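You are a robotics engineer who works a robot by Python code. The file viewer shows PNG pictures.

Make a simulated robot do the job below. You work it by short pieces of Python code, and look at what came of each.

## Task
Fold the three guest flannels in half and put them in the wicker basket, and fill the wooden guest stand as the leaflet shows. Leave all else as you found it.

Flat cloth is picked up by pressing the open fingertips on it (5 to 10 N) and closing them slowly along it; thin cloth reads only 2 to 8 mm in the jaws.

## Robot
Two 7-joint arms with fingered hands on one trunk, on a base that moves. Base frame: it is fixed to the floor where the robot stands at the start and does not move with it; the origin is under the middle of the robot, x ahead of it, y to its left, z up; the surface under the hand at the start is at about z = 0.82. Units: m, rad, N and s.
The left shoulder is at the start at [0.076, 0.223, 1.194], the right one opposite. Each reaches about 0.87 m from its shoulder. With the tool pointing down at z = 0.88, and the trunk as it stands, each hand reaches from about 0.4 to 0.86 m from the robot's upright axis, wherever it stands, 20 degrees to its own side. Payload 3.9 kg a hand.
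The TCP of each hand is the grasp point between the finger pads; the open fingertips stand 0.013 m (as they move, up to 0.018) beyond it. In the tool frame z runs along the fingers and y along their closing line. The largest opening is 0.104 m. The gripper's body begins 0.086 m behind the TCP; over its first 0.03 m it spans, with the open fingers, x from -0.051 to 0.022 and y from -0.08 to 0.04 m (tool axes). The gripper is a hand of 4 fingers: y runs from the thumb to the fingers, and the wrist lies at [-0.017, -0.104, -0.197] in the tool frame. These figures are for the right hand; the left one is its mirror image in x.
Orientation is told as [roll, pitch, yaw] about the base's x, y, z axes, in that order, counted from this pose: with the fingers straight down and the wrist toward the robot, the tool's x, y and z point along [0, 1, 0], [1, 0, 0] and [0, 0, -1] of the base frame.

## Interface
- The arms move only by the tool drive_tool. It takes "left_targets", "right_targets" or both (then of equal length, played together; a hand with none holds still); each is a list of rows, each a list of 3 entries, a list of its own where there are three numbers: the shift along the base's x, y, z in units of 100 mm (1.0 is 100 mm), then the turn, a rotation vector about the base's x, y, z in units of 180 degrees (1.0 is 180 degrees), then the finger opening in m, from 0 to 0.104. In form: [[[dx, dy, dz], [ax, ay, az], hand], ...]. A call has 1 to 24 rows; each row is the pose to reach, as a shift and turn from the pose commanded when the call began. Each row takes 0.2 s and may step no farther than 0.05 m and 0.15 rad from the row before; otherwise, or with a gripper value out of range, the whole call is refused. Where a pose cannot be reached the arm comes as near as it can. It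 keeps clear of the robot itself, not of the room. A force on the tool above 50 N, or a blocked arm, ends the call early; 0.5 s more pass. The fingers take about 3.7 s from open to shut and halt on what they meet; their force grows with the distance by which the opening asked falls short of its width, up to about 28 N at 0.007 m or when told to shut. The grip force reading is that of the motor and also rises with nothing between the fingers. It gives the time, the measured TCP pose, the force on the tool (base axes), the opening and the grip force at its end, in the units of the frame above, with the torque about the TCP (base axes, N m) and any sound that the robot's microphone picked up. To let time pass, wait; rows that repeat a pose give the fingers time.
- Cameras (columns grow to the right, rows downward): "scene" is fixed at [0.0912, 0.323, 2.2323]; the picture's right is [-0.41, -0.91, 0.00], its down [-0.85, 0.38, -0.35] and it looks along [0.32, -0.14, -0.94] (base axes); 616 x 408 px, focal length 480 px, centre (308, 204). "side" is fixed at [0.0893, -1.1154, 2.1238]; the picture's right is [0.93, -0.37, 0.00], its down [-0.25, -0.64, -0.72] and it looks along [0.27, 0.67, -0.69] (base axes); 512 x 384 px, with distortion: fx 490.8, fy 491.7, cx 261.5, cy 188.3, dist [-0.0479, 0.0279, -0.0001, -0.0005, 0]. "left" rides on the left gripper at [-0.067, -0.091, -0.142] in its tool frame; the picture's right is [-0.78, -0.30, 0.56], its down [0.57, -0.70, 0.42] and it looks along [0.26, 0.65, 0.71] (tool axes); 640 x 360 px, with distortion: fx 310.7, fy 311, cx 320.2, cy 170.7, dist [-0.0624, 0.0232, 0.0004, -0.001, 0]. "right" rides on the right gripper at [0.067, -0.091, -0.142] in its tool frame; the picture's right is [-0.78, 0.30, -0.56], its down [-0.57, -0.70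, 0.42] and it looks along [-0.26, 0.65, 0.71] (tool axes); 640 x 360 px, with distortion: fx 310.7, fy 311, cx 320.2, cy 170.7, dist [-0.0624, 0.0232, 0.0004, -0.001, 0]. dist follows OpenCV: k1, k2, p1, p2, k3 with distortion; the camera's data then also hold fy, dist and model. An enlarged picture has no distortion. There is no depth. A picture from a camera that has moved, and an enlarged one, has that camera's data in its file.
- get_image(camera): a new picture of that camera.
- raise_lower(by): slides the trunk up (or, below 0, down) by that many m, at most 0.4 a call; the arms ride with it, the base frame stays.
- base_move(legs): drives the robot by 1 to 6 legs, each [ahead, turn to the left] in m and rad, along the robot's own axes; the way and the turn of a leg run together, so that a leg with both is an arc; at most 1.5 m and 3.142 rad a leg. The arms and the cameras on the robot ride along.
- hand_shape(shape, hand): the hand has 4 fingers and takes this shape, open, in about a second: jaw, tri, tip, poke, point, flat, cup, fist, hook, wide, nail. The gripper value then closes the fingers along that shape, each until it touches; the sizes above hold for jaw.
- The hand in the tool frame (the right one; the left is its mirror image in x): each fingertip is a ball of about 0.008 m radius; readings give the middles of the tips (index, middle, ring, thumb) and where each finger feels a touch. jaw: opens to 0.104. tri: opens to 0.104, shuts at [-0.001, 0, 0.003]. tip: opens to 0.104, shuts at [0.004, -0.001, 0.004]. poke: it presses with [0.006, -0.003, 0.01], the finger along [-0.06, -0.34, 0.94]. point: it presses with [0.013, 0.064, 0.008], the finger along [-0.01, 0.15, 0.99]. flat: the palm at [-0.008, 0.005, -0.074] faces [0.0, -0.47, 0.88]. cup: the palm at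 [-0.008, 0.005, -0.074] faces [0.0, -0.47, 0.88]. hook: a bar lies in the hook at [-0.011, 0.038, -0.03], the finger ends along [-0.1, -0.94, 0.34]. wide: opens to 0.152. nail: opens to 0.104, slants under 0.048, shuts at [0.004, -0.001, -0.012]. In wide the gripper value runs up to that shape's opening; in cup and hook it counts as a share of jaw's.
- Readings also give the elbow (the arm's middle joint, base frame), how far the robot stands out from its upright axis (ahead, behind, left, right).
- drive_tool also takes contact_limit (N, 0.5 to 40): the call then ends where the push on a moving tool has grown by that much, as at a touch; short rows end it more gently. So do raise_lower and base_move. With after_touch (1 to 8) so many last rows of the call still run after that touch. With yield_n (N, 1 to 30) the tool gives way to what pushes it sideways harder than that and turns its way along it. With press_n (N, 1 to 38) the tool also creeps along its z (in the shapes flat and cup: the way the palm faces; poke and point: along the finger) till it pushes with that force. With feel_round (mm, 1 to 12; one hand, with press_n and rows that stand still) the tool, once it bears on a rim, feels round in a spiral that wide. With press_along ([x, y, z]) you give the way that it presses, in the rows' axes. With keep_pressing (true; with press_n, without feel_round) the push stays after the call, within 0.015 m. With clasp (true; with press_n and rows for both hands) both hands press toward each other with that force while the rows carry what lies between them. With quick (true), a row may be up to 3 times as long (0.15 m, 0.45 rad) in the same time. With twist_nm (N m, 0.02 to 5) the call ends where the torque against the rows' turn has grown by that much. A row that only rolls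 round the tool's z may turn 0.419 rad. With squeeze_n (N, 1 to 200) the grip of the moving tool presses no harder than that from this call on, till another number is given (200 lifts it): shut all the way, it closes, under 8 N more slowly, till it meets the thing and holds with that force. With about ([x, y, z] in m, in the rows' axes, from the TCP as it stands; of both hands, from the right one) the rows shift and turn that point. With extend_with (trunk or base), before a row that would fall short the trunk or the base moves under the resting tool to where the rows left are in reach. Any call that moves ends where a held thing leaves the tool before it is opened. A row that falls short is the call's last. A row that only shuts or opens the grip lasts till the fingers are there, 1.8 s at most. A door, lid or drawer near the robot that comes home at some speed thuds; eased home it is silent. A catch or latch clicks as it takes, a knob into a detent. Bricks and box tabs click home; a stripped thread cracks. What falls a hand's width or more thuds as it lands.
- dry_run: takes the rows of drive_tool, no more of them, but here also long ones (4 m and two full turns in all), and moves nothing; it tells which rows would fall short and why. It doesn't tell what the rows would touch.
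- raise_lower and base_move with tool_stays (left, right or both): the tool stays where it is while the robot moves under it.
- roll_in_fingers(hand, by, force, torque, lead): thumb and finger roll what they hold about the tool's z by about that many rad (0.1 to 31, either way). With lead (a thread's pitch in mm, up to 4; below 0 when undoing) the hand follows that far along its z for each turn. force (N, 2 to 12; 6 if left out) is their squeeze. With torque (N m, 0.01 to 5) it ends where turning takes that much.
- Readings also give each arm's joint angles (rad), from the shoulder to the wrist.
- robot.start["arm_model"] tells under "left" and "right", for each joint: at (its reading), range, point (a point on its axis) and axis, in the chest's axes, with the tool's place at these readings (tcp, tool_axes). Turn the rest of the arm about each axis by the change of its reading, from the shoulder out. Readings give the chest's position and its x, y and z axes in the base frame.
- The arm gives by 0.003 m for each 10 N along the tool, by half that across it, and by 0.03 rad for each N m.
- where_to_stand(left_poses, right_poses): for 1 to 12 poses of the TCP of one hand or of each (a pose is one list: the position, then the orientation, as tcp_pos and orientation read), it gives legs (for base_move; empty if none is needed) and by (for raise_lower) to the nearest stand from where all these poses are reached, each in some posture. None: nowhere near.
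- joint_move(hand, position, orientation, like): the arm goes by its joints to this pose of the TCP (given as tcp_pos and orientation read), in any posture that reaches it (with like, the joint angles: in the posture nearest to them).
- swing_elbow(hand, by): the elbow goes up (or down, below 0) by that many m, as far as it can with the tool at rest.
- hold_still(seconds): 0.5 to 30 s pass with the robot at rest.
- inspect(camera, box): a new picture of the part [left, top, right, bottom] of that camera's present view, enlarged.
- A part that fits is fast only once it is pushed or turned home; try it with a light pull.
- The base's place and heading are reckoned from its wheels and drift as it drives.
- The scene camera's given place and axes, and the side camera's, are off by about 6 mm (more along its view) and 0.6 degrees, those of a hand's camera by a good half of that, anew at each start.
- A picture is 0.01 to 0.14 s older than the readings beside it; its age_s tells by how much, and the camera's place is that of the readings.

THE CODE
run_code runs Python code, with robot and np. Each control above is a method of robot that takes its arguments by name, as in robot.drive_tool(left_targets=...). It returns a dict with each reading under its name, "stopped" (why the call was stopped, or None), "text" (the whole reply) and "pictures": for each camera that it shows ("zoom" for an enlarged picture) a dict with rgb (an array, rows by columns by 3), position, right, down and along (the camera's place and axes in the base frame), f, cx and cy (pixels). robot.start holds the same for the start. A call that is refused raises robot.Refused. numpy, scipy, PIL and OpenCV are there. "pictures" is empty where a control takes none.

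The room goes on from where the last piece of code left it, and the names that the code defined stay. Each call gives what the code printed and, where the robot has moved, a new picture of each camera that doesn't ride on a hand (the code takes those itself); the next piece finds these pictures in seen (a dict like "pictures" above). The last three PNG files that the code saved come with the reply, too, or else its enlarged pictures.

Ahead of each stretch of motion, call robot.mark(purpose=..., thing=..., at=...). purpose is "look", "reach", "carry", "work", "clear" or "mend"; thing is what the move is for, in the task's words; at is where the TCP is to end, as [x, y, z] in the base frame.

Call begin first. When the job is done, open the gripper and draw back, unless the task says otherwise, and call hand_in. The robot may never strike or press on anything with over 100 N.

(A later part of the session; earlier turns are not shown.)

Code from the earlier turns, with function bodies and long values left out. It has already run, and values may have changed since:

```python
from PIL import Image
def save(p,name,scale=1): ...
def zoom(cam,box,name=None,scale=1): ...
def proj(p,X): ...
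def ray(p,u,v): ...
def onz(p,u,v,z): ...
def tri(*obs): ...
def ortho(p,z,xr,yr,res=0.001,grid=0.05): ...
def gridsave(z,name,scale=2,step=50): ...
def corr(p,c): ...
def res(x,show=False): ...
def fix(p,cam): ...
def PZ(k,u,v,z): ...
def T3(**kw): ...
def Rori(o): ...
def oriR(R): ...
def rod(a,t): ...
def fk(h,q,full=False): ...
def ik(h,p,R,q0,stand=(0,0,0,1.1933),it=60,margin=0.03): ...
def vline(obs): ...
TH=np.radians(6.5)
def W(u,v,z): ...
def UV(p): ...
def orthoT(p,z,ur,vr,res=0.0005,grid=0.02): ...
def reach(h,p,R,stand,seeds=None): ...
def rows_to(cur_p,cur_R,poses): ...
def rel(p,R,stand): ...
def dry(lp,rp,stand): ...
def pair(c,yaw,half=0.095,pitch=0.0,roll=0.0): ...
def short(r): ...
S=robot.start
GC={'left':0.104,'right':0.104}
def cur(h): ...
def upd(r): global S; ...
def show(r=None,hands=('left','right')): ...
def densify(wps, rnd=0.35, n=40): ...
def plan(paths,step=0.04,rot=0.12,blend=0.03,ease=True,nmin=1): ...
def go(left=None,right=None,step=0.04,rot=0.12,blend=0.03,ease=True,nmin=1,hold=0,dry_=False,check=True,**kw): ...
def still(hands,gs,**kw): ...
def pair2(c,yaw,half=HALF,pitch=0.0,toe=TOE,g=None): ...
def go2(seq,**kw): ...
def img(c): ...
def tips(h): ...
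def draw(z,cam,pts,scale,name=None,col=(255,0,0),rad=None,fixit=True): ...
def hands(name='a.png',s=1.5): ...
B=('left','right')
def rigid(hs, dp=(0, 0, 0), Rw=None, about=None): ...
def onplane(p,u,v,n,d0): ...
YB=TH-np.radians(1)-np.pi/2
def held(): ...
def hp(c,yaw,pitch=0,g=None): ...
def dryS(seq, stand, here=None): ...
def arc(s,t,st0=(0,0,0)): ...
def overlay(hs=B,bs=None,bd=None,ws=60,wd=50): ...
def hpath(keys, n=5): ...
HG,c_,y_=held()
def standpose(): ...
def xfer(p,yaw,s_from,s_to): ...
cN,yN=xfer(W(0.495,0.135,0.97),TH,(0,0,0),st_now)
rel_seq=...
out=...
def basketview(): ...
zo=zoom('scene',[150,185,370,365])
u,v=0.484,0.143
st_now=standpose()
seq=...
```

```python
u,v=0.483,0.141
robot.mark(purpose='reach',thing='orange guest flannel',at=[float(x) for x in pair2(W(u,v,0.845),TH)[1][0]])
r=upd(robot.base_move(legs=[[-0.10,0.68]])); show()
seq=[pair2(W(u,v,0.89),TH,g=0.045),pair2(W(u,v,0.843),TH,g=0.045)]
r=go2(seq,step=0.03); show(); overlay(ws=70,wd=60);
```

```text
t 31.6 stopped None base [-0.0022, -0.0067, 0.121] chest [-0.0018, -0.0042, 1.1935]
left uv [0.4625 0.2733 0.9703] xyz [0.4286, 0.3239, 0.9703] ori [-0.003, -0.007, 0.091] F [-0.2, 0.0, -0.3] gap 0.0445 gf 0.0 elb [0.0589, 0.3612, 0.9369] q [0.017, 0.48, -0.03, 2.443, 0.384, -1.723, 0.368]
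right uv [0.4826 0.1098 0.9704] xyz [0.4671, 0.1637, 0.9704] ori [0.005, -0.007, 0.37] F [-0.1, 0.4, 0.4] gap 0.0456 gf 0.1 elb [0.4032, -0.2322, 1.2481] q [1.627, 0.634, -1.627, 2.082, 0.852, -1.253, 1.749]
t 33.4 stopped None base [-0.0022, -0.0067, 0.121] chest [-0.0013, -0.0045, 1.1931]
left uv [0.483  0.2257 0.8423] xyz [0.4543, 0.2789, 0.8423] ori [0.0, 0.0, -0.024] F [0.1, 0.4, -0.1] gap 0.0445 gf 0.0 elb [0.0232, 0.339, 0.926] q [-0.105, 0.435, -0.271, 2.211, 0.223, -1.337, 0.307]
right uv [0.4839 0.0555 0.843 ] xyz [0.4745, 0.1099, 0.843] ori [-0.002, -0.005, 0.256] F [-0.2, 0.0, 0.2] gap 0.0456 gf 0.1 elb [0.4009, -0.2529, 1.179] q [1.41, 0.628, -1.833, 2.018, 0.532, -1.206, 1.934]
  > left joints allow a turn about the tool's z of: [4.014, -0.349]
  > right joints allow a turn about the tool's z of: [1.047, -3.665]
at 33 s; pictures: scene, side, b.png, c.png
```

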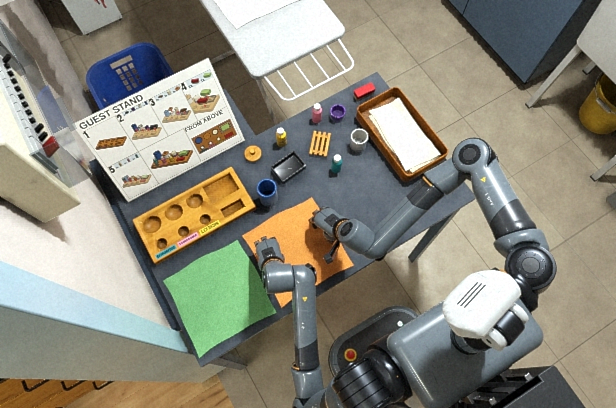

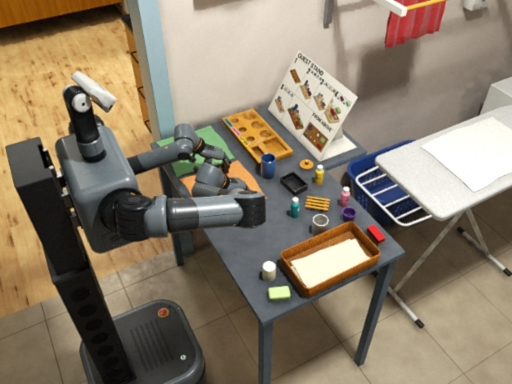

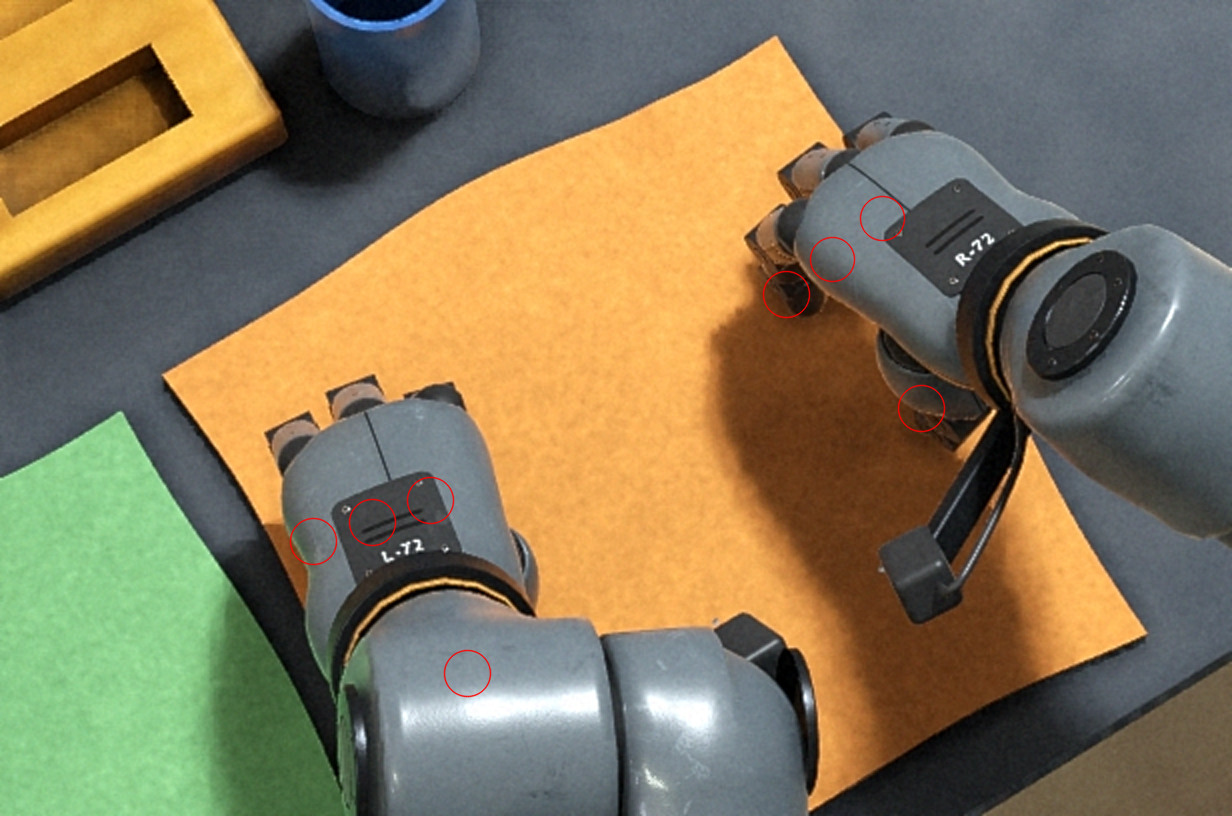

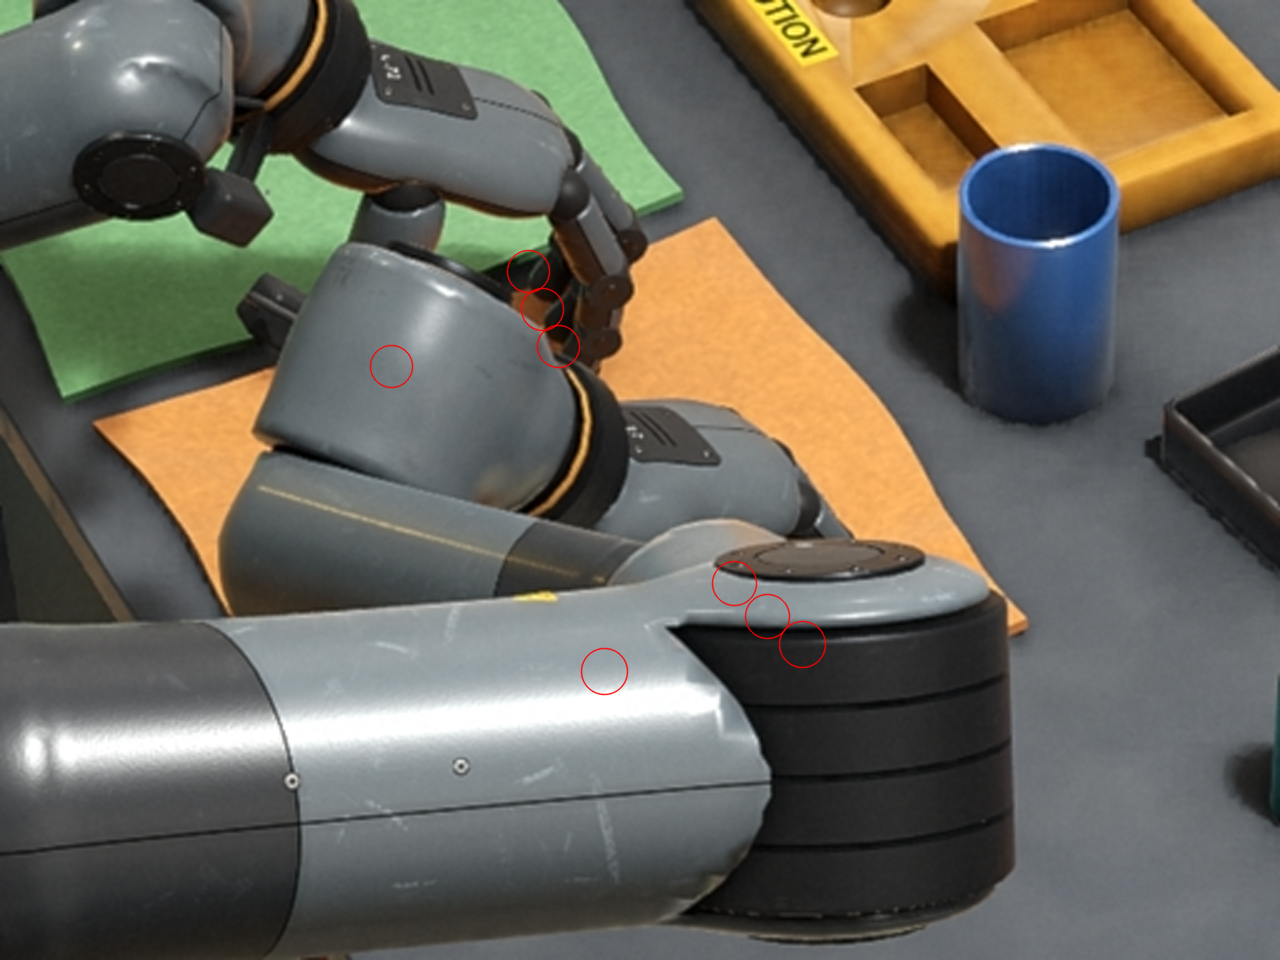

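```python
def pinch(hs,g0=0.045,press=7):
    r=still(hs,[g0]*5,press_n=press); print('pressed',[(S[h+'_contact_force'],S[h+'_tcp_pos'][2]) for h in hs])
    if min(S[h+'_contact_force'][2] for h in hs)<4: r=still(hs,[g0]*3,press_n=press); print('again',[S[h+'_contact_force'] for h in hs])
    gs=list(np.linspace(g0-0.005,0,9))+[0]
    for k in range(4):
        r=still(hs,gs,press_n=press); print(r['stopped'],[S[h+'_finger_gap'] for h in hs])
        if not r['stopped']: break
        g=max(S[h+'_finger_gap'] for h in hs)-0.005; gs=list(np.linspace(max(g,0),0,max(2,int(g/0.005)+1)))+[0]
    return r
robot.mark(purpose='work',thing='orange guest flannel',at=[0.4745,0.11,0.833])
pinch(B); show(); hands(); zoom('scene',[235,185,375,315],'b.png',2);
```

```text
pressed [([0.1, 1.5, 6.8], 0.8318), ([0.7, -1.2, 7.5], 0.8363)]
None [0.0071, 0.0092]
t 39.7 stopped None base [-0.0022, -0.0067, 0.121] chest [-0.002, -0.0051, 1.1933]
left uv [0.4839 0.2241 0.8311] xyz [0.4554, 0.2774, 0.8311] ori [-0.003, -0.01, -0.026] F [2.3, -2.5, 6.7] gap 0.0071 gf 28.3 elb [0.018, 0.337, 0.9261] q [-0.119, 0.429, -0.279, 2.185, 0.211, -1.288, 0.304]
right uv [0.4841 0.0565 0.8356] xyz [0.4746, 0.1109, 0.8356] ori [0.004, -0.007, 0.251] F [1.7, 2.1, 6.5] gap 0.0092 gf 27.9 elb [0.4, -0.2519, 1.1721] q [1.389, 0.616, -1.836, 1.995, 0.513, -1.203, 1.941]
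  > left joints allow a turn about the tool's z of: [4.014, -0.349]
  > right joints allow a turn about the tool's z of: [1.047, -3.665]
at 40 s; pictures: scene, side, a.png, b.png
```

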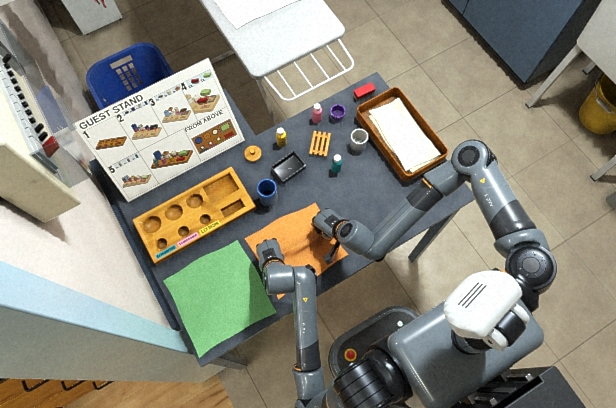

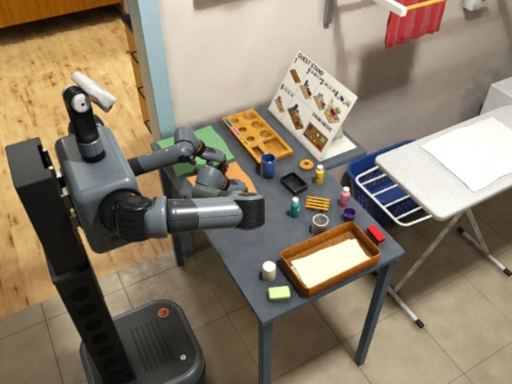

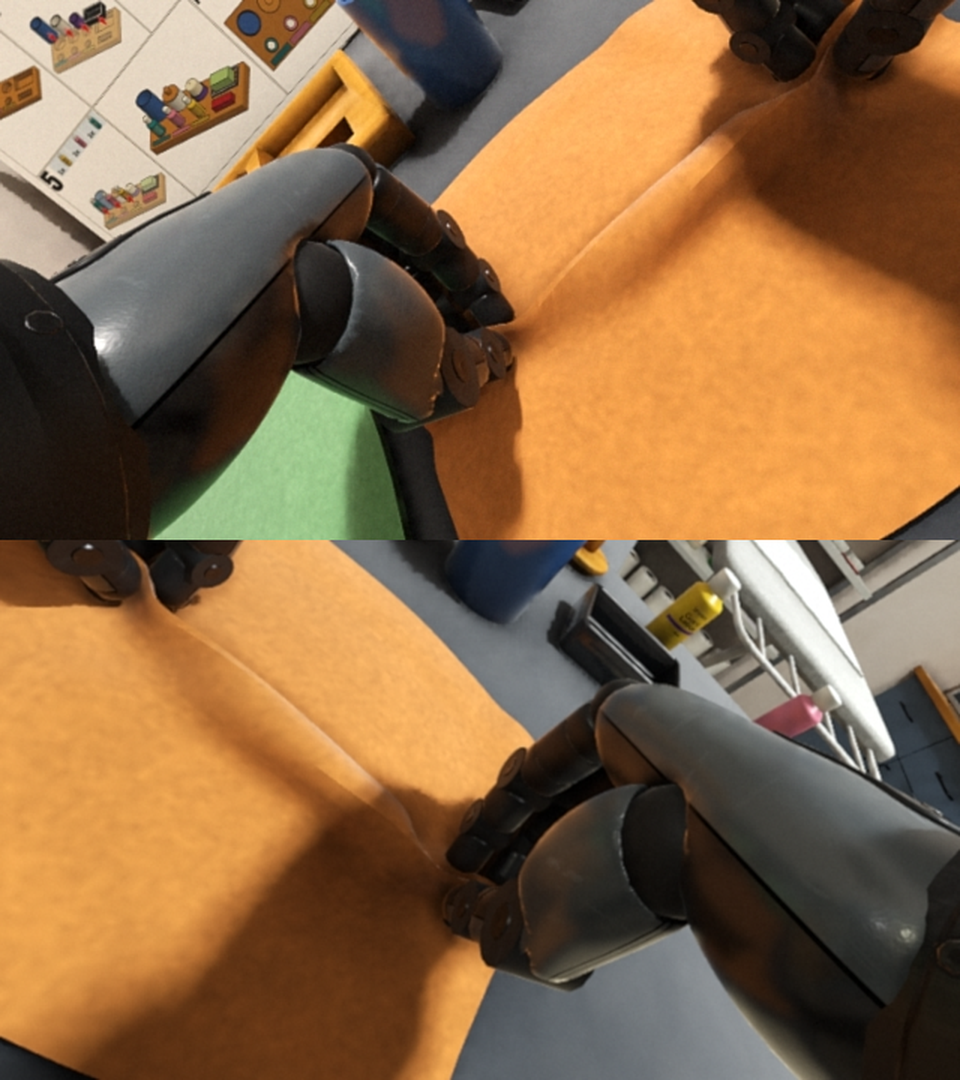

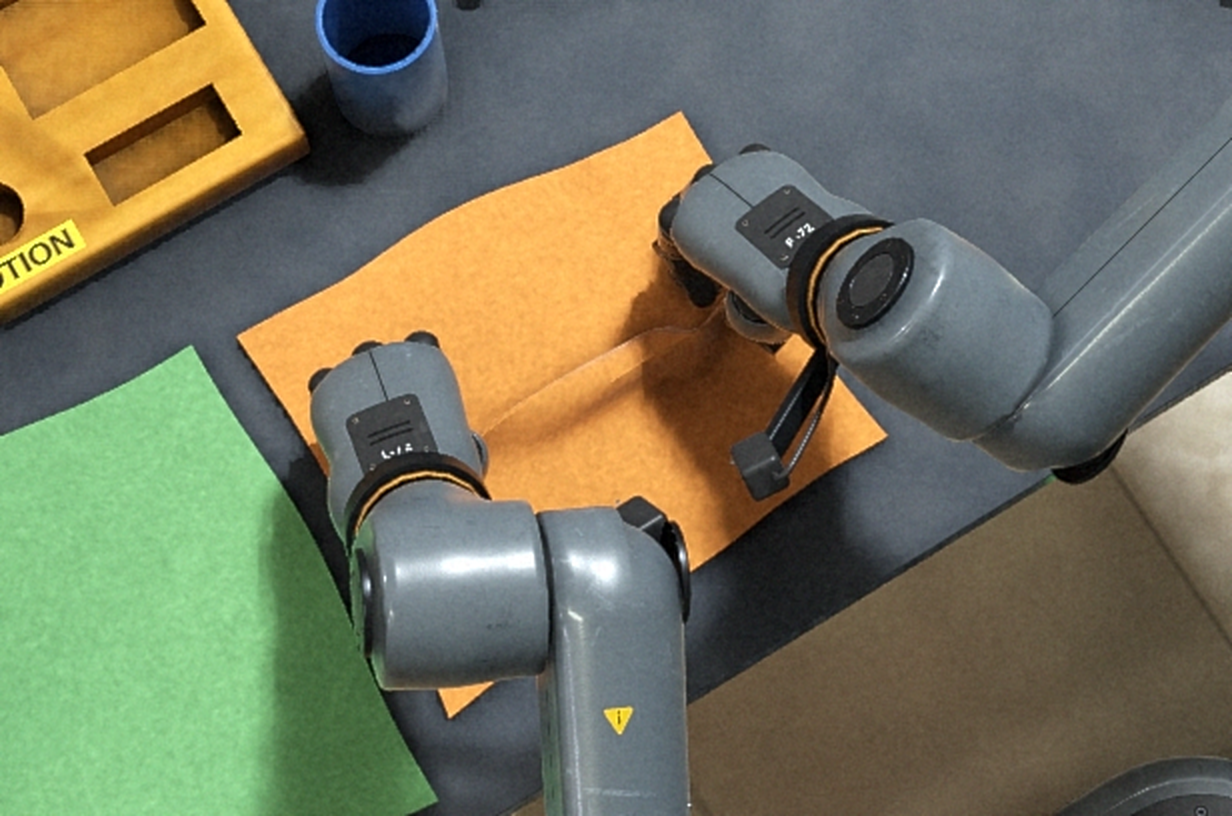

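```python
HG,c_,y_=held(); HG=[(o*(1-0.001/np.linalg.norm(o)),R) for o,R in HG]; st_now=standpose(); print(UV(c_),y_)
OBJ={'blue':(0.651,0.212,0.031,0.903),'teal':(0.657,-0.026,0.017,0.899),'grey':(0.706,-0.129,0.028,0.875),'candle':(0.468,-0.2425,0.021,0.878)}
def sweep(c,yaw,st0,leg):
    best={k:9 for k in OBJ}
    for f in np.linspace(0,1,30):
        p,y=xfer(c,yaw,st0,arc(leg[0]*f,leg[1]*f+1e-9,st0)); d=np.array([-np.sin(y),np.cos(y)])
        for k,(ox,oy,r_,zt) in OBJ.items():
            w=np.array([ox,oy])-p[:2]; t=np.clip(w@d,-0.13,0.13); best[k]=min(best[k],round(np.linalg.norm(w-t*d)-r_,3))
    return best,UV(p),y
cT=W(0.50,0.10,1.025)
print(sweep(cT,TH,st_now,(0.10,-0.68)))
seq=hpath([(c_,y_,0),(c_+[0,0,0.04],y_,0),(W(0.487,0.13,0.96),TH,0),(cT,TH,0)],n=1)
go2(seq,dry_=True)
robot.mark(purpose='work',thing='orange guest flannel',at=[float(x) for x in seq[-1][1][0]])
r=go2(seq,step=0.022); show(); hands(); overlay(ws=70,wd=65);
```

```text
[0.484  0.1403 0.8334] 0.11480821531989194
({'blue': np.float64(0.071), 'teal': np.float64(0.007), 'grey': np.float64(0.042), 'candle': np.float64(0.034)}, array([ 0.547, -0.271,  1.025]), np.float64(-0.5665535976203687))
N 7 every row is in reach 
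t 42.4 stopped None base [-0.0022, -0.0067, 0.121] chest [-0.0013, -0.0046, 1.1942]
left uv [0.4987 0.1844 1.0176] xyz [0.4746, 0.2397, 1.0176] ori [-0.004, 0.0, -0.022] F [0.4, -1.1, -0.2] gap 0.0054 gf 28.0 elb [0.1538, 0.3451, 0.953] q [0.332, 0.421, -0.222, 2.351, 0.372, -1.88, 0.456]
right uv [0.4989 0.0167 1.0233] xyz [0.4938, 0.0731, 1.0233] ori [0.002, 0.002, 0.249] F [-0.4, 1.1, -0.3] gap 0.0088 gf 27.8 elb [0.378, -0.3159, 1.278] q [1.644, 0.951, -1.552, 2.267, 0.969, -1.293, 1.688]
  > left joints allow a turn about the tool's z of: [4.014, -0.349]
  > right joints allow a turn about the tool's z of: [1.047, -4.189]
at 43 s; pictures: scene, side, a.png, b.png, c.png
```

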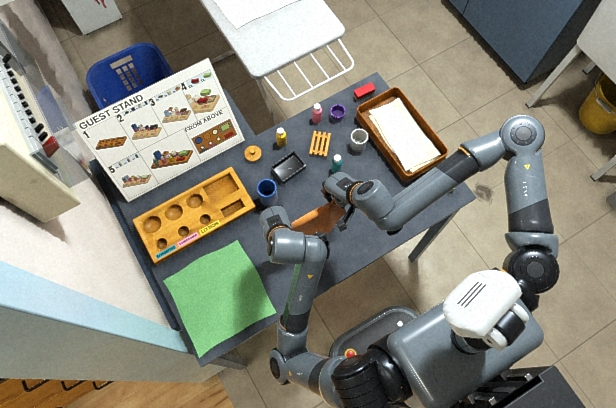

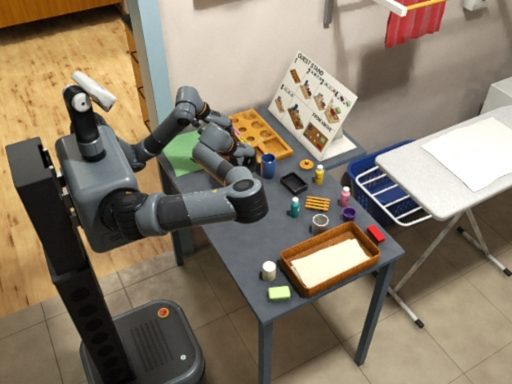

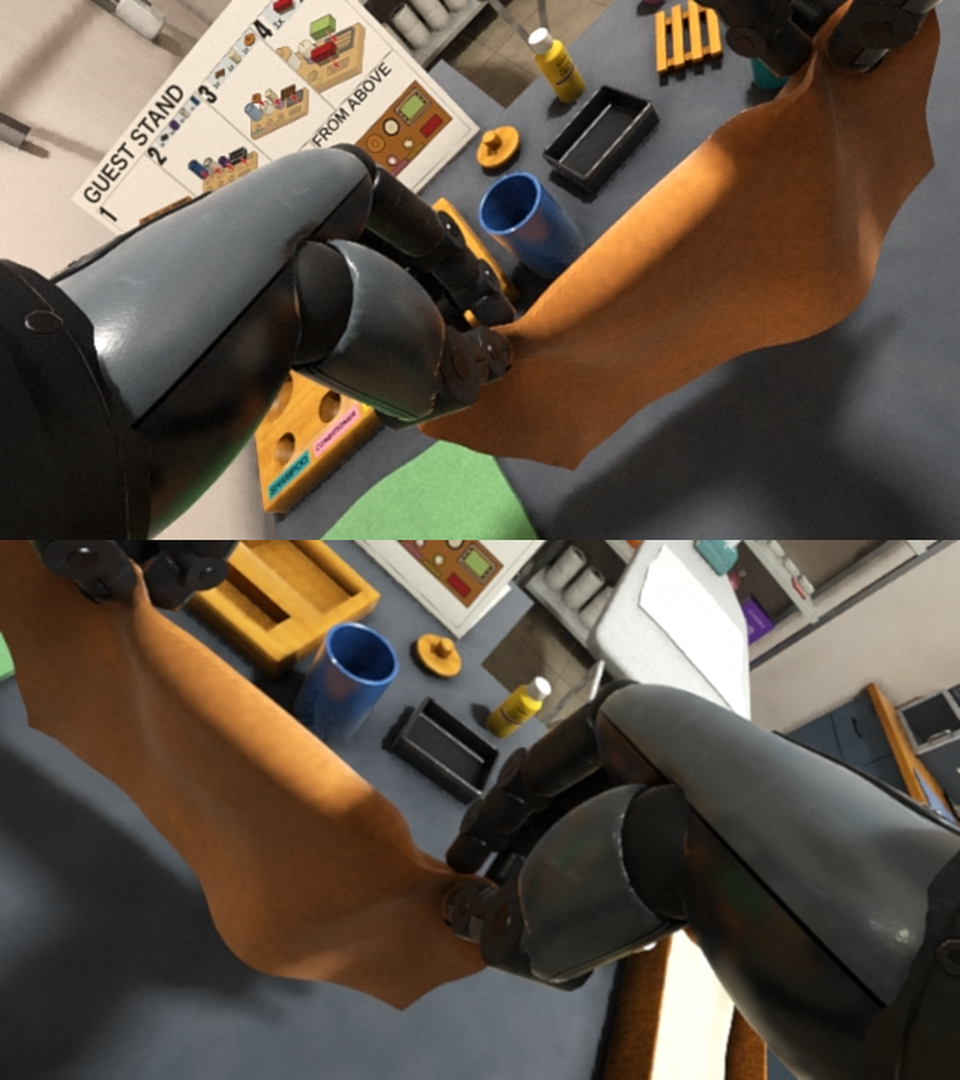

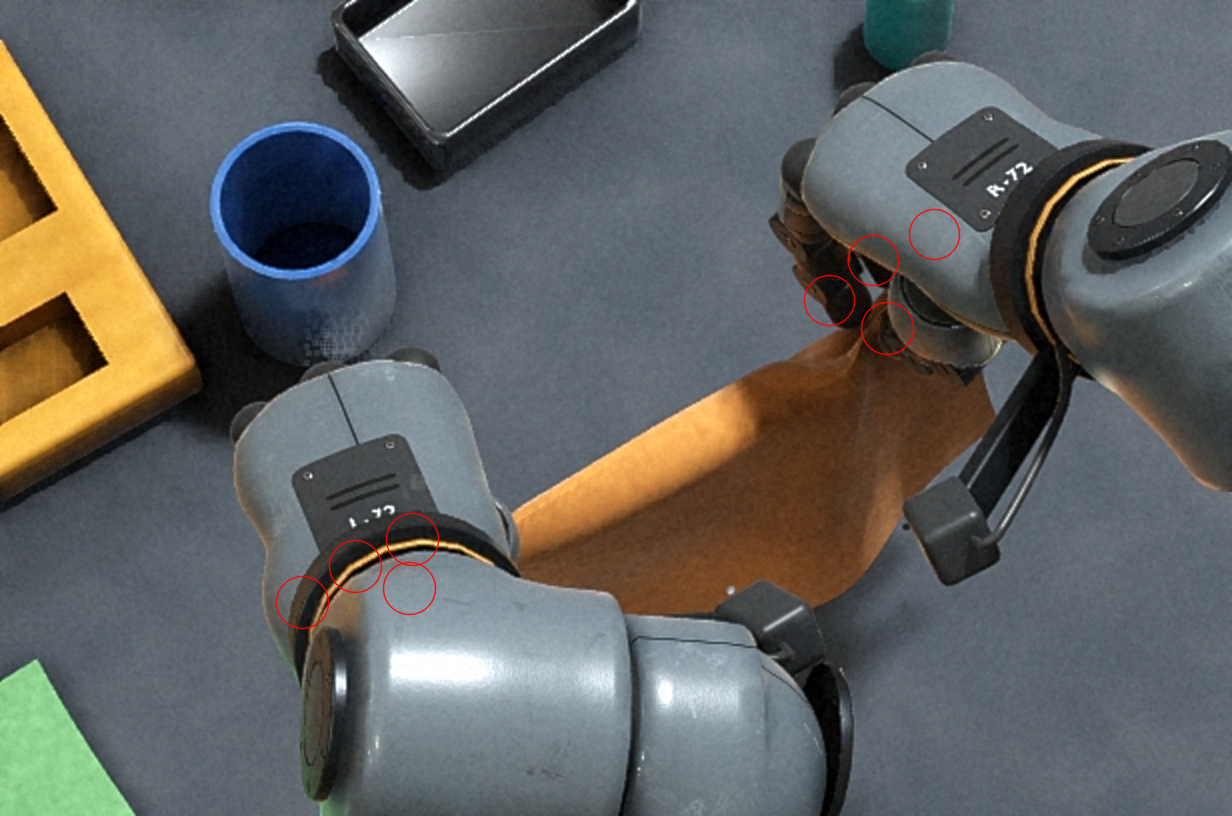

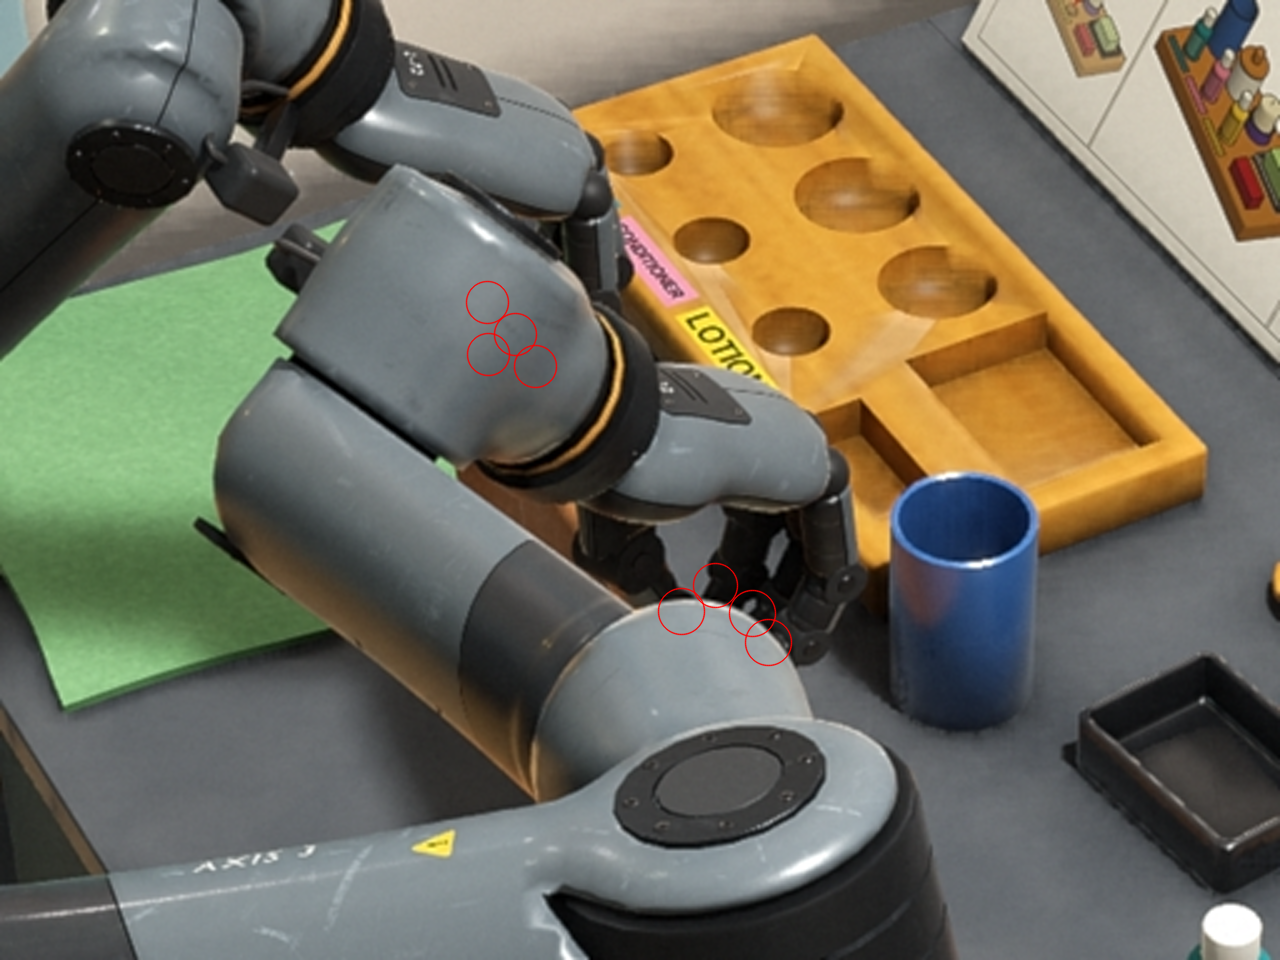

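```python
HG,c_,y_=held(); st_now=standpose()
print(sweep(c_,y_,st_now,(0.085,-0.69)))
st_=arc(0.085,-0.69,st_now)
seq=[hp(W(0.6,-0.28,1.02),YB+0.35),hp(W(0.636,-0.28,1.01),YB),hp(W(0.636,-0.283,0.97),YB),hp(W(0.636,-0.34,0.92),YB),hp(W(0.636,-0.385,0.868),YB),hp(W(0.636,-0.39,0.92),YB)]
t=dryS(seq,st_,st_now); print(t)
if 'every row' in t:
    robot.mark(purpose='carry',thing='orange guest flannel',at=[0.58,-0.215,1.01])
    r=upd(robot.base_move(legs=[[0.085,-0.69]])); show(); hands(); overlay(ws=75,wd=70)
```

```text
({'blue': np.float64(0.076), 'teal': np.float64(0.02), 'grey': np.float64(0.056), 'candle': np.float64(0.02)}, array([ 0.5298, -0.2694,  1.0204]), np.float64(-0.5752600927529411))
every row is in reach 
t 47.0 stopped None base [0.0822, -0.0191, -0.579] chest [0.0808, -0.0227, 1.1942]
left uv [ 0.5818 -0.2109  1.017 ] xyz [0.6019, -0.1437, 1.017] ori [0.002, -0.002, -0.733] F [-0.7, -1.4, -0.4] gap 0.0051 gf 28.0 elb [0.4249, 0.1449, 0.9531] q [0.332, 0.422, -0.223, 2.351, 0.374, -1.876, 0.449]
right uv [ 0.4737 -0.339   1.0221] xyz [0.509, -0.2832, 1.0221] ori [0.002, 0.002, -0.452] F [0.6, 1.1, -0.1] gap 0.0082 gf 28.1 elb [0.1691, -0.5051, 1.2779] q [1.642, 0.951, -1.552, 2.265, 0.969, -1.293, 1.686]
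at 48 s; pictures: scene, side, a.png, b.png, c.png
```

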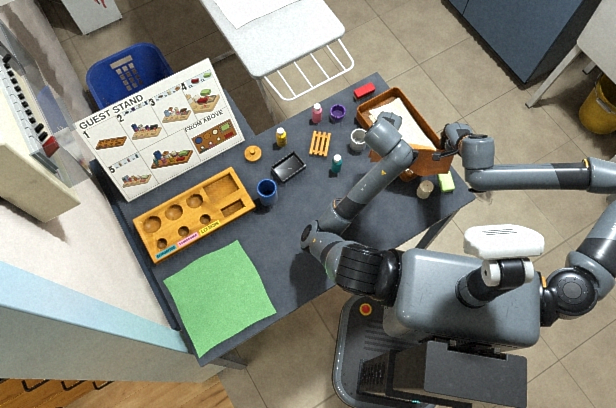

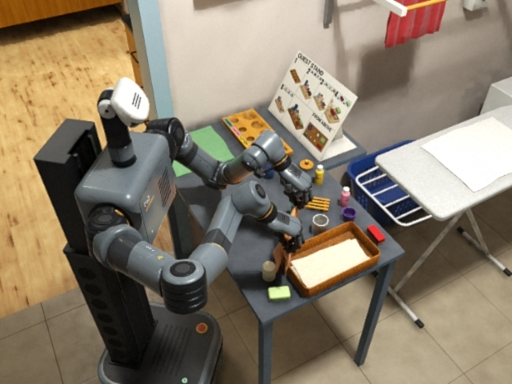

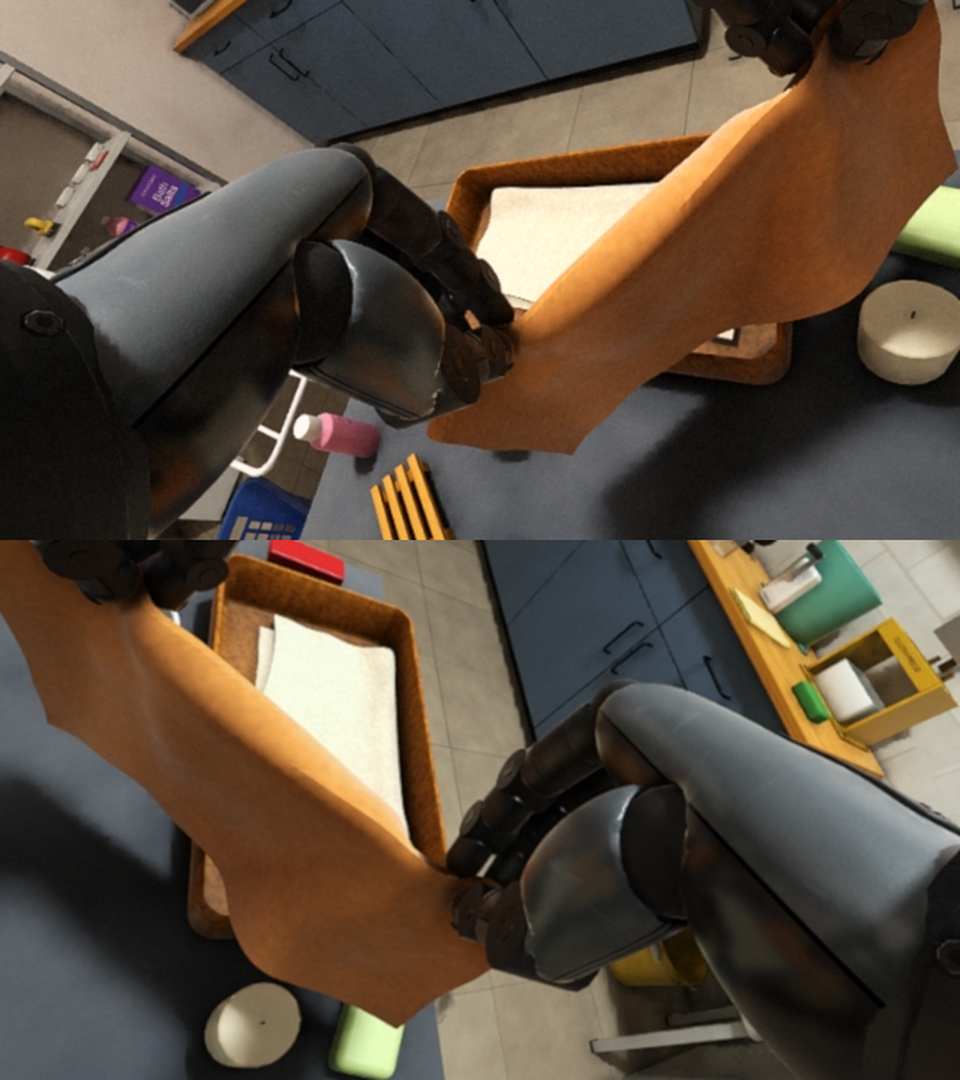

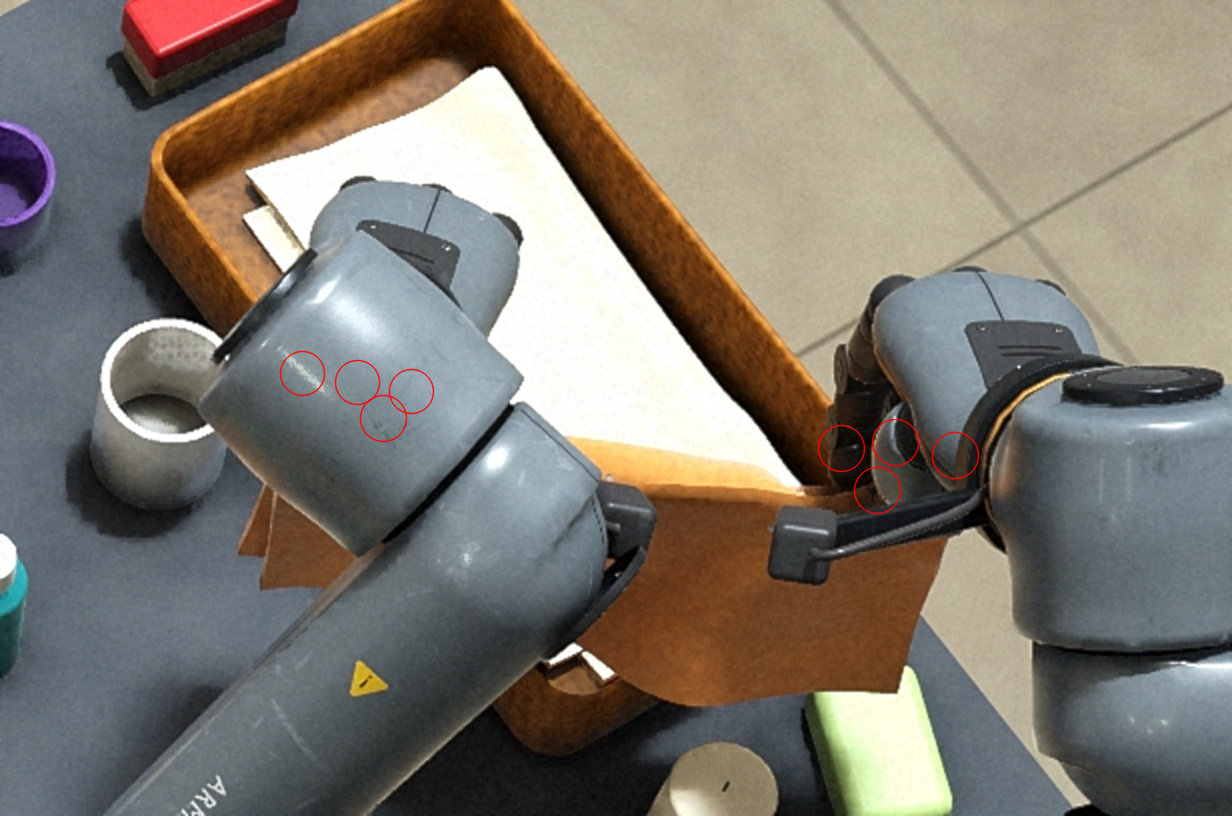

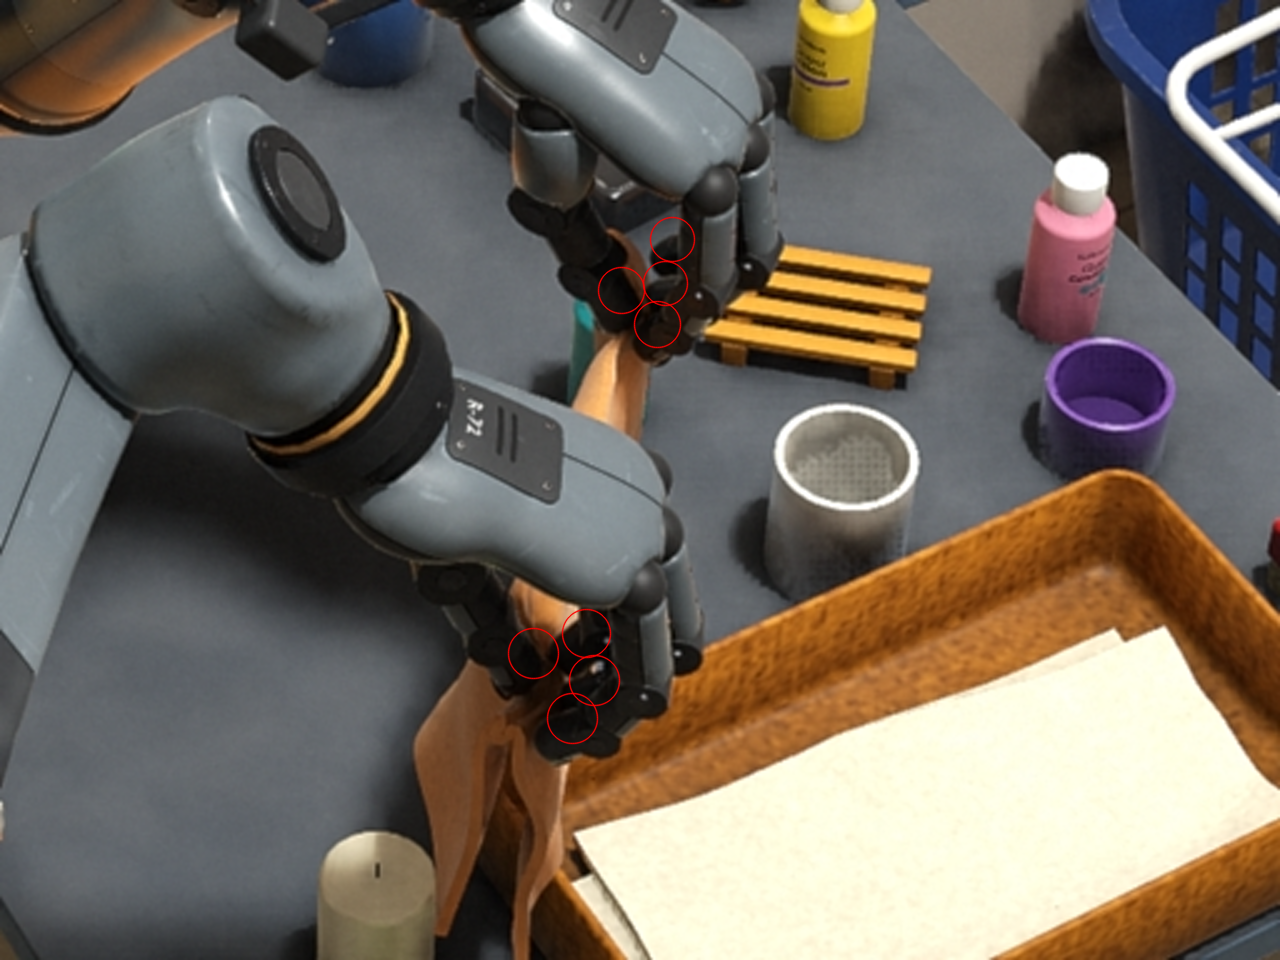

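```python
HG0,c_,y_=held()
def rolled(rl,rr): return [(HG0[0][0],rod([1,0,0],rl)@HG0[0][1]),(HG0[1][0],rod([1,0,0],-rr)@HG0[1][1])]
print((rolled(0.1,0.1)[1][1]@[0,0,1]).round(2))
for rl,rr in [(0,0.1),(0,0.16),(0.04,0.16),(0,0.22)]:
    HG=rolled(rl,rr)
    seq=[hp(W(0.6,-0.25,1.02),YB+0.35),hp(W(0.636,-0.245,1.01),YB),hp(W(0.636,-0.283,0.965),YB),hp(W(0.636,-0.34,0.93),YB),hp(W(0.636,-0.385,0.868),YB)]
    cams=[a[0]+a[1]@np.array([s*0.067,-0.091,-0.142]) for a,s in zip(seq[0],(-1,1))]
    print(rl,rr,np.linalg.norm(cams[0]-cams[1]).round(3),dryS(seq,(0,0,0)))
```

```text
[-0.  -0.1 -1. ]
0 0.1 0.046 every row is in reach 
0 0.16 0.039 every row is in reach 
0.04 0.16 0.033 every row is in reach 
0 0.22 0.032 every row is in reach
at 50 s; pictures: scene, side
```

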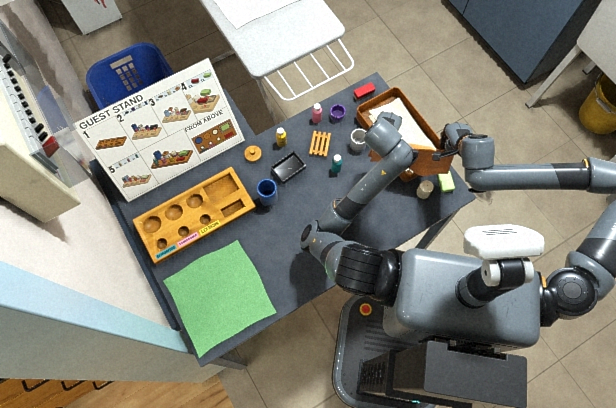

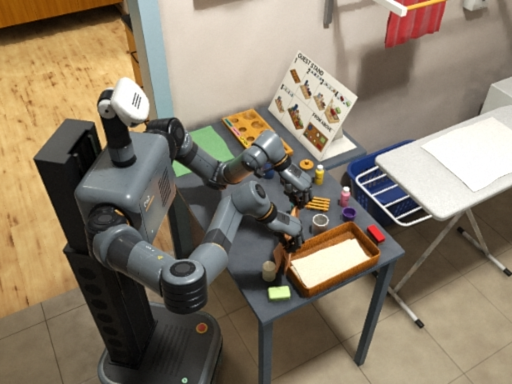

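```python
seq=[]
for f in np.arange(1,9)/8:
    HG=rolled(0,0.11*f); HG=[(o*(1-0.001*f/np.linalg.norm(o)),R) for o,R in HG]
    seq.append(hp(c_*(1-f)+W(0.638,-0.255,1.015)*f,y_*(1-f)+YB*f))
robot.mark(purpose='carry',thing='orange guest flannel',at=[float(x) for x in seq[-1][1][0]])
r=go2(seq,step=0.03,rot=0.1); show(); hands(); zs,zd=overlay(ws=70,wd=70)
```

```text
t 53.2 stopped None base [0.0822, -0.0191, -0.579] chest [0.0806, -0.0219, 1.1948]
left uv [ 0.7203 -0.2566  1.0125] xyz [0.7447, -0.1734, 1.0125] ori [0.002, -0.004, -1.621] F [-2.8, 0.0, -0.3] gap 0.0031 gf 27.7 elb [0.526, 0.1441, 1.0619] q [0.73, 0.721, -0.176, 1.574, 1.267, -1.581, -0.532]
right uv [ 0.5557 -0.2531  1.0182] xyz [0.5808, -0.1886, 1.0182] ori [-0.105, 0.014, -1.344] F [3.2, 0.4, -0.2] gap 0.0051 gf 28.0 elb [0.311, -0.3272, 1.287] q [1.887, 0.188, -1.564, 1.473, 1.503, -1.792, 2.334]
  > left joints allow a turn about the tool's z of: [1.222, 0.0]
  > right joints allow a turn about the tool's z of: [0.0, -3.491]
at 54 s; pictures: scene, side, a.png, b.png, c.png
```

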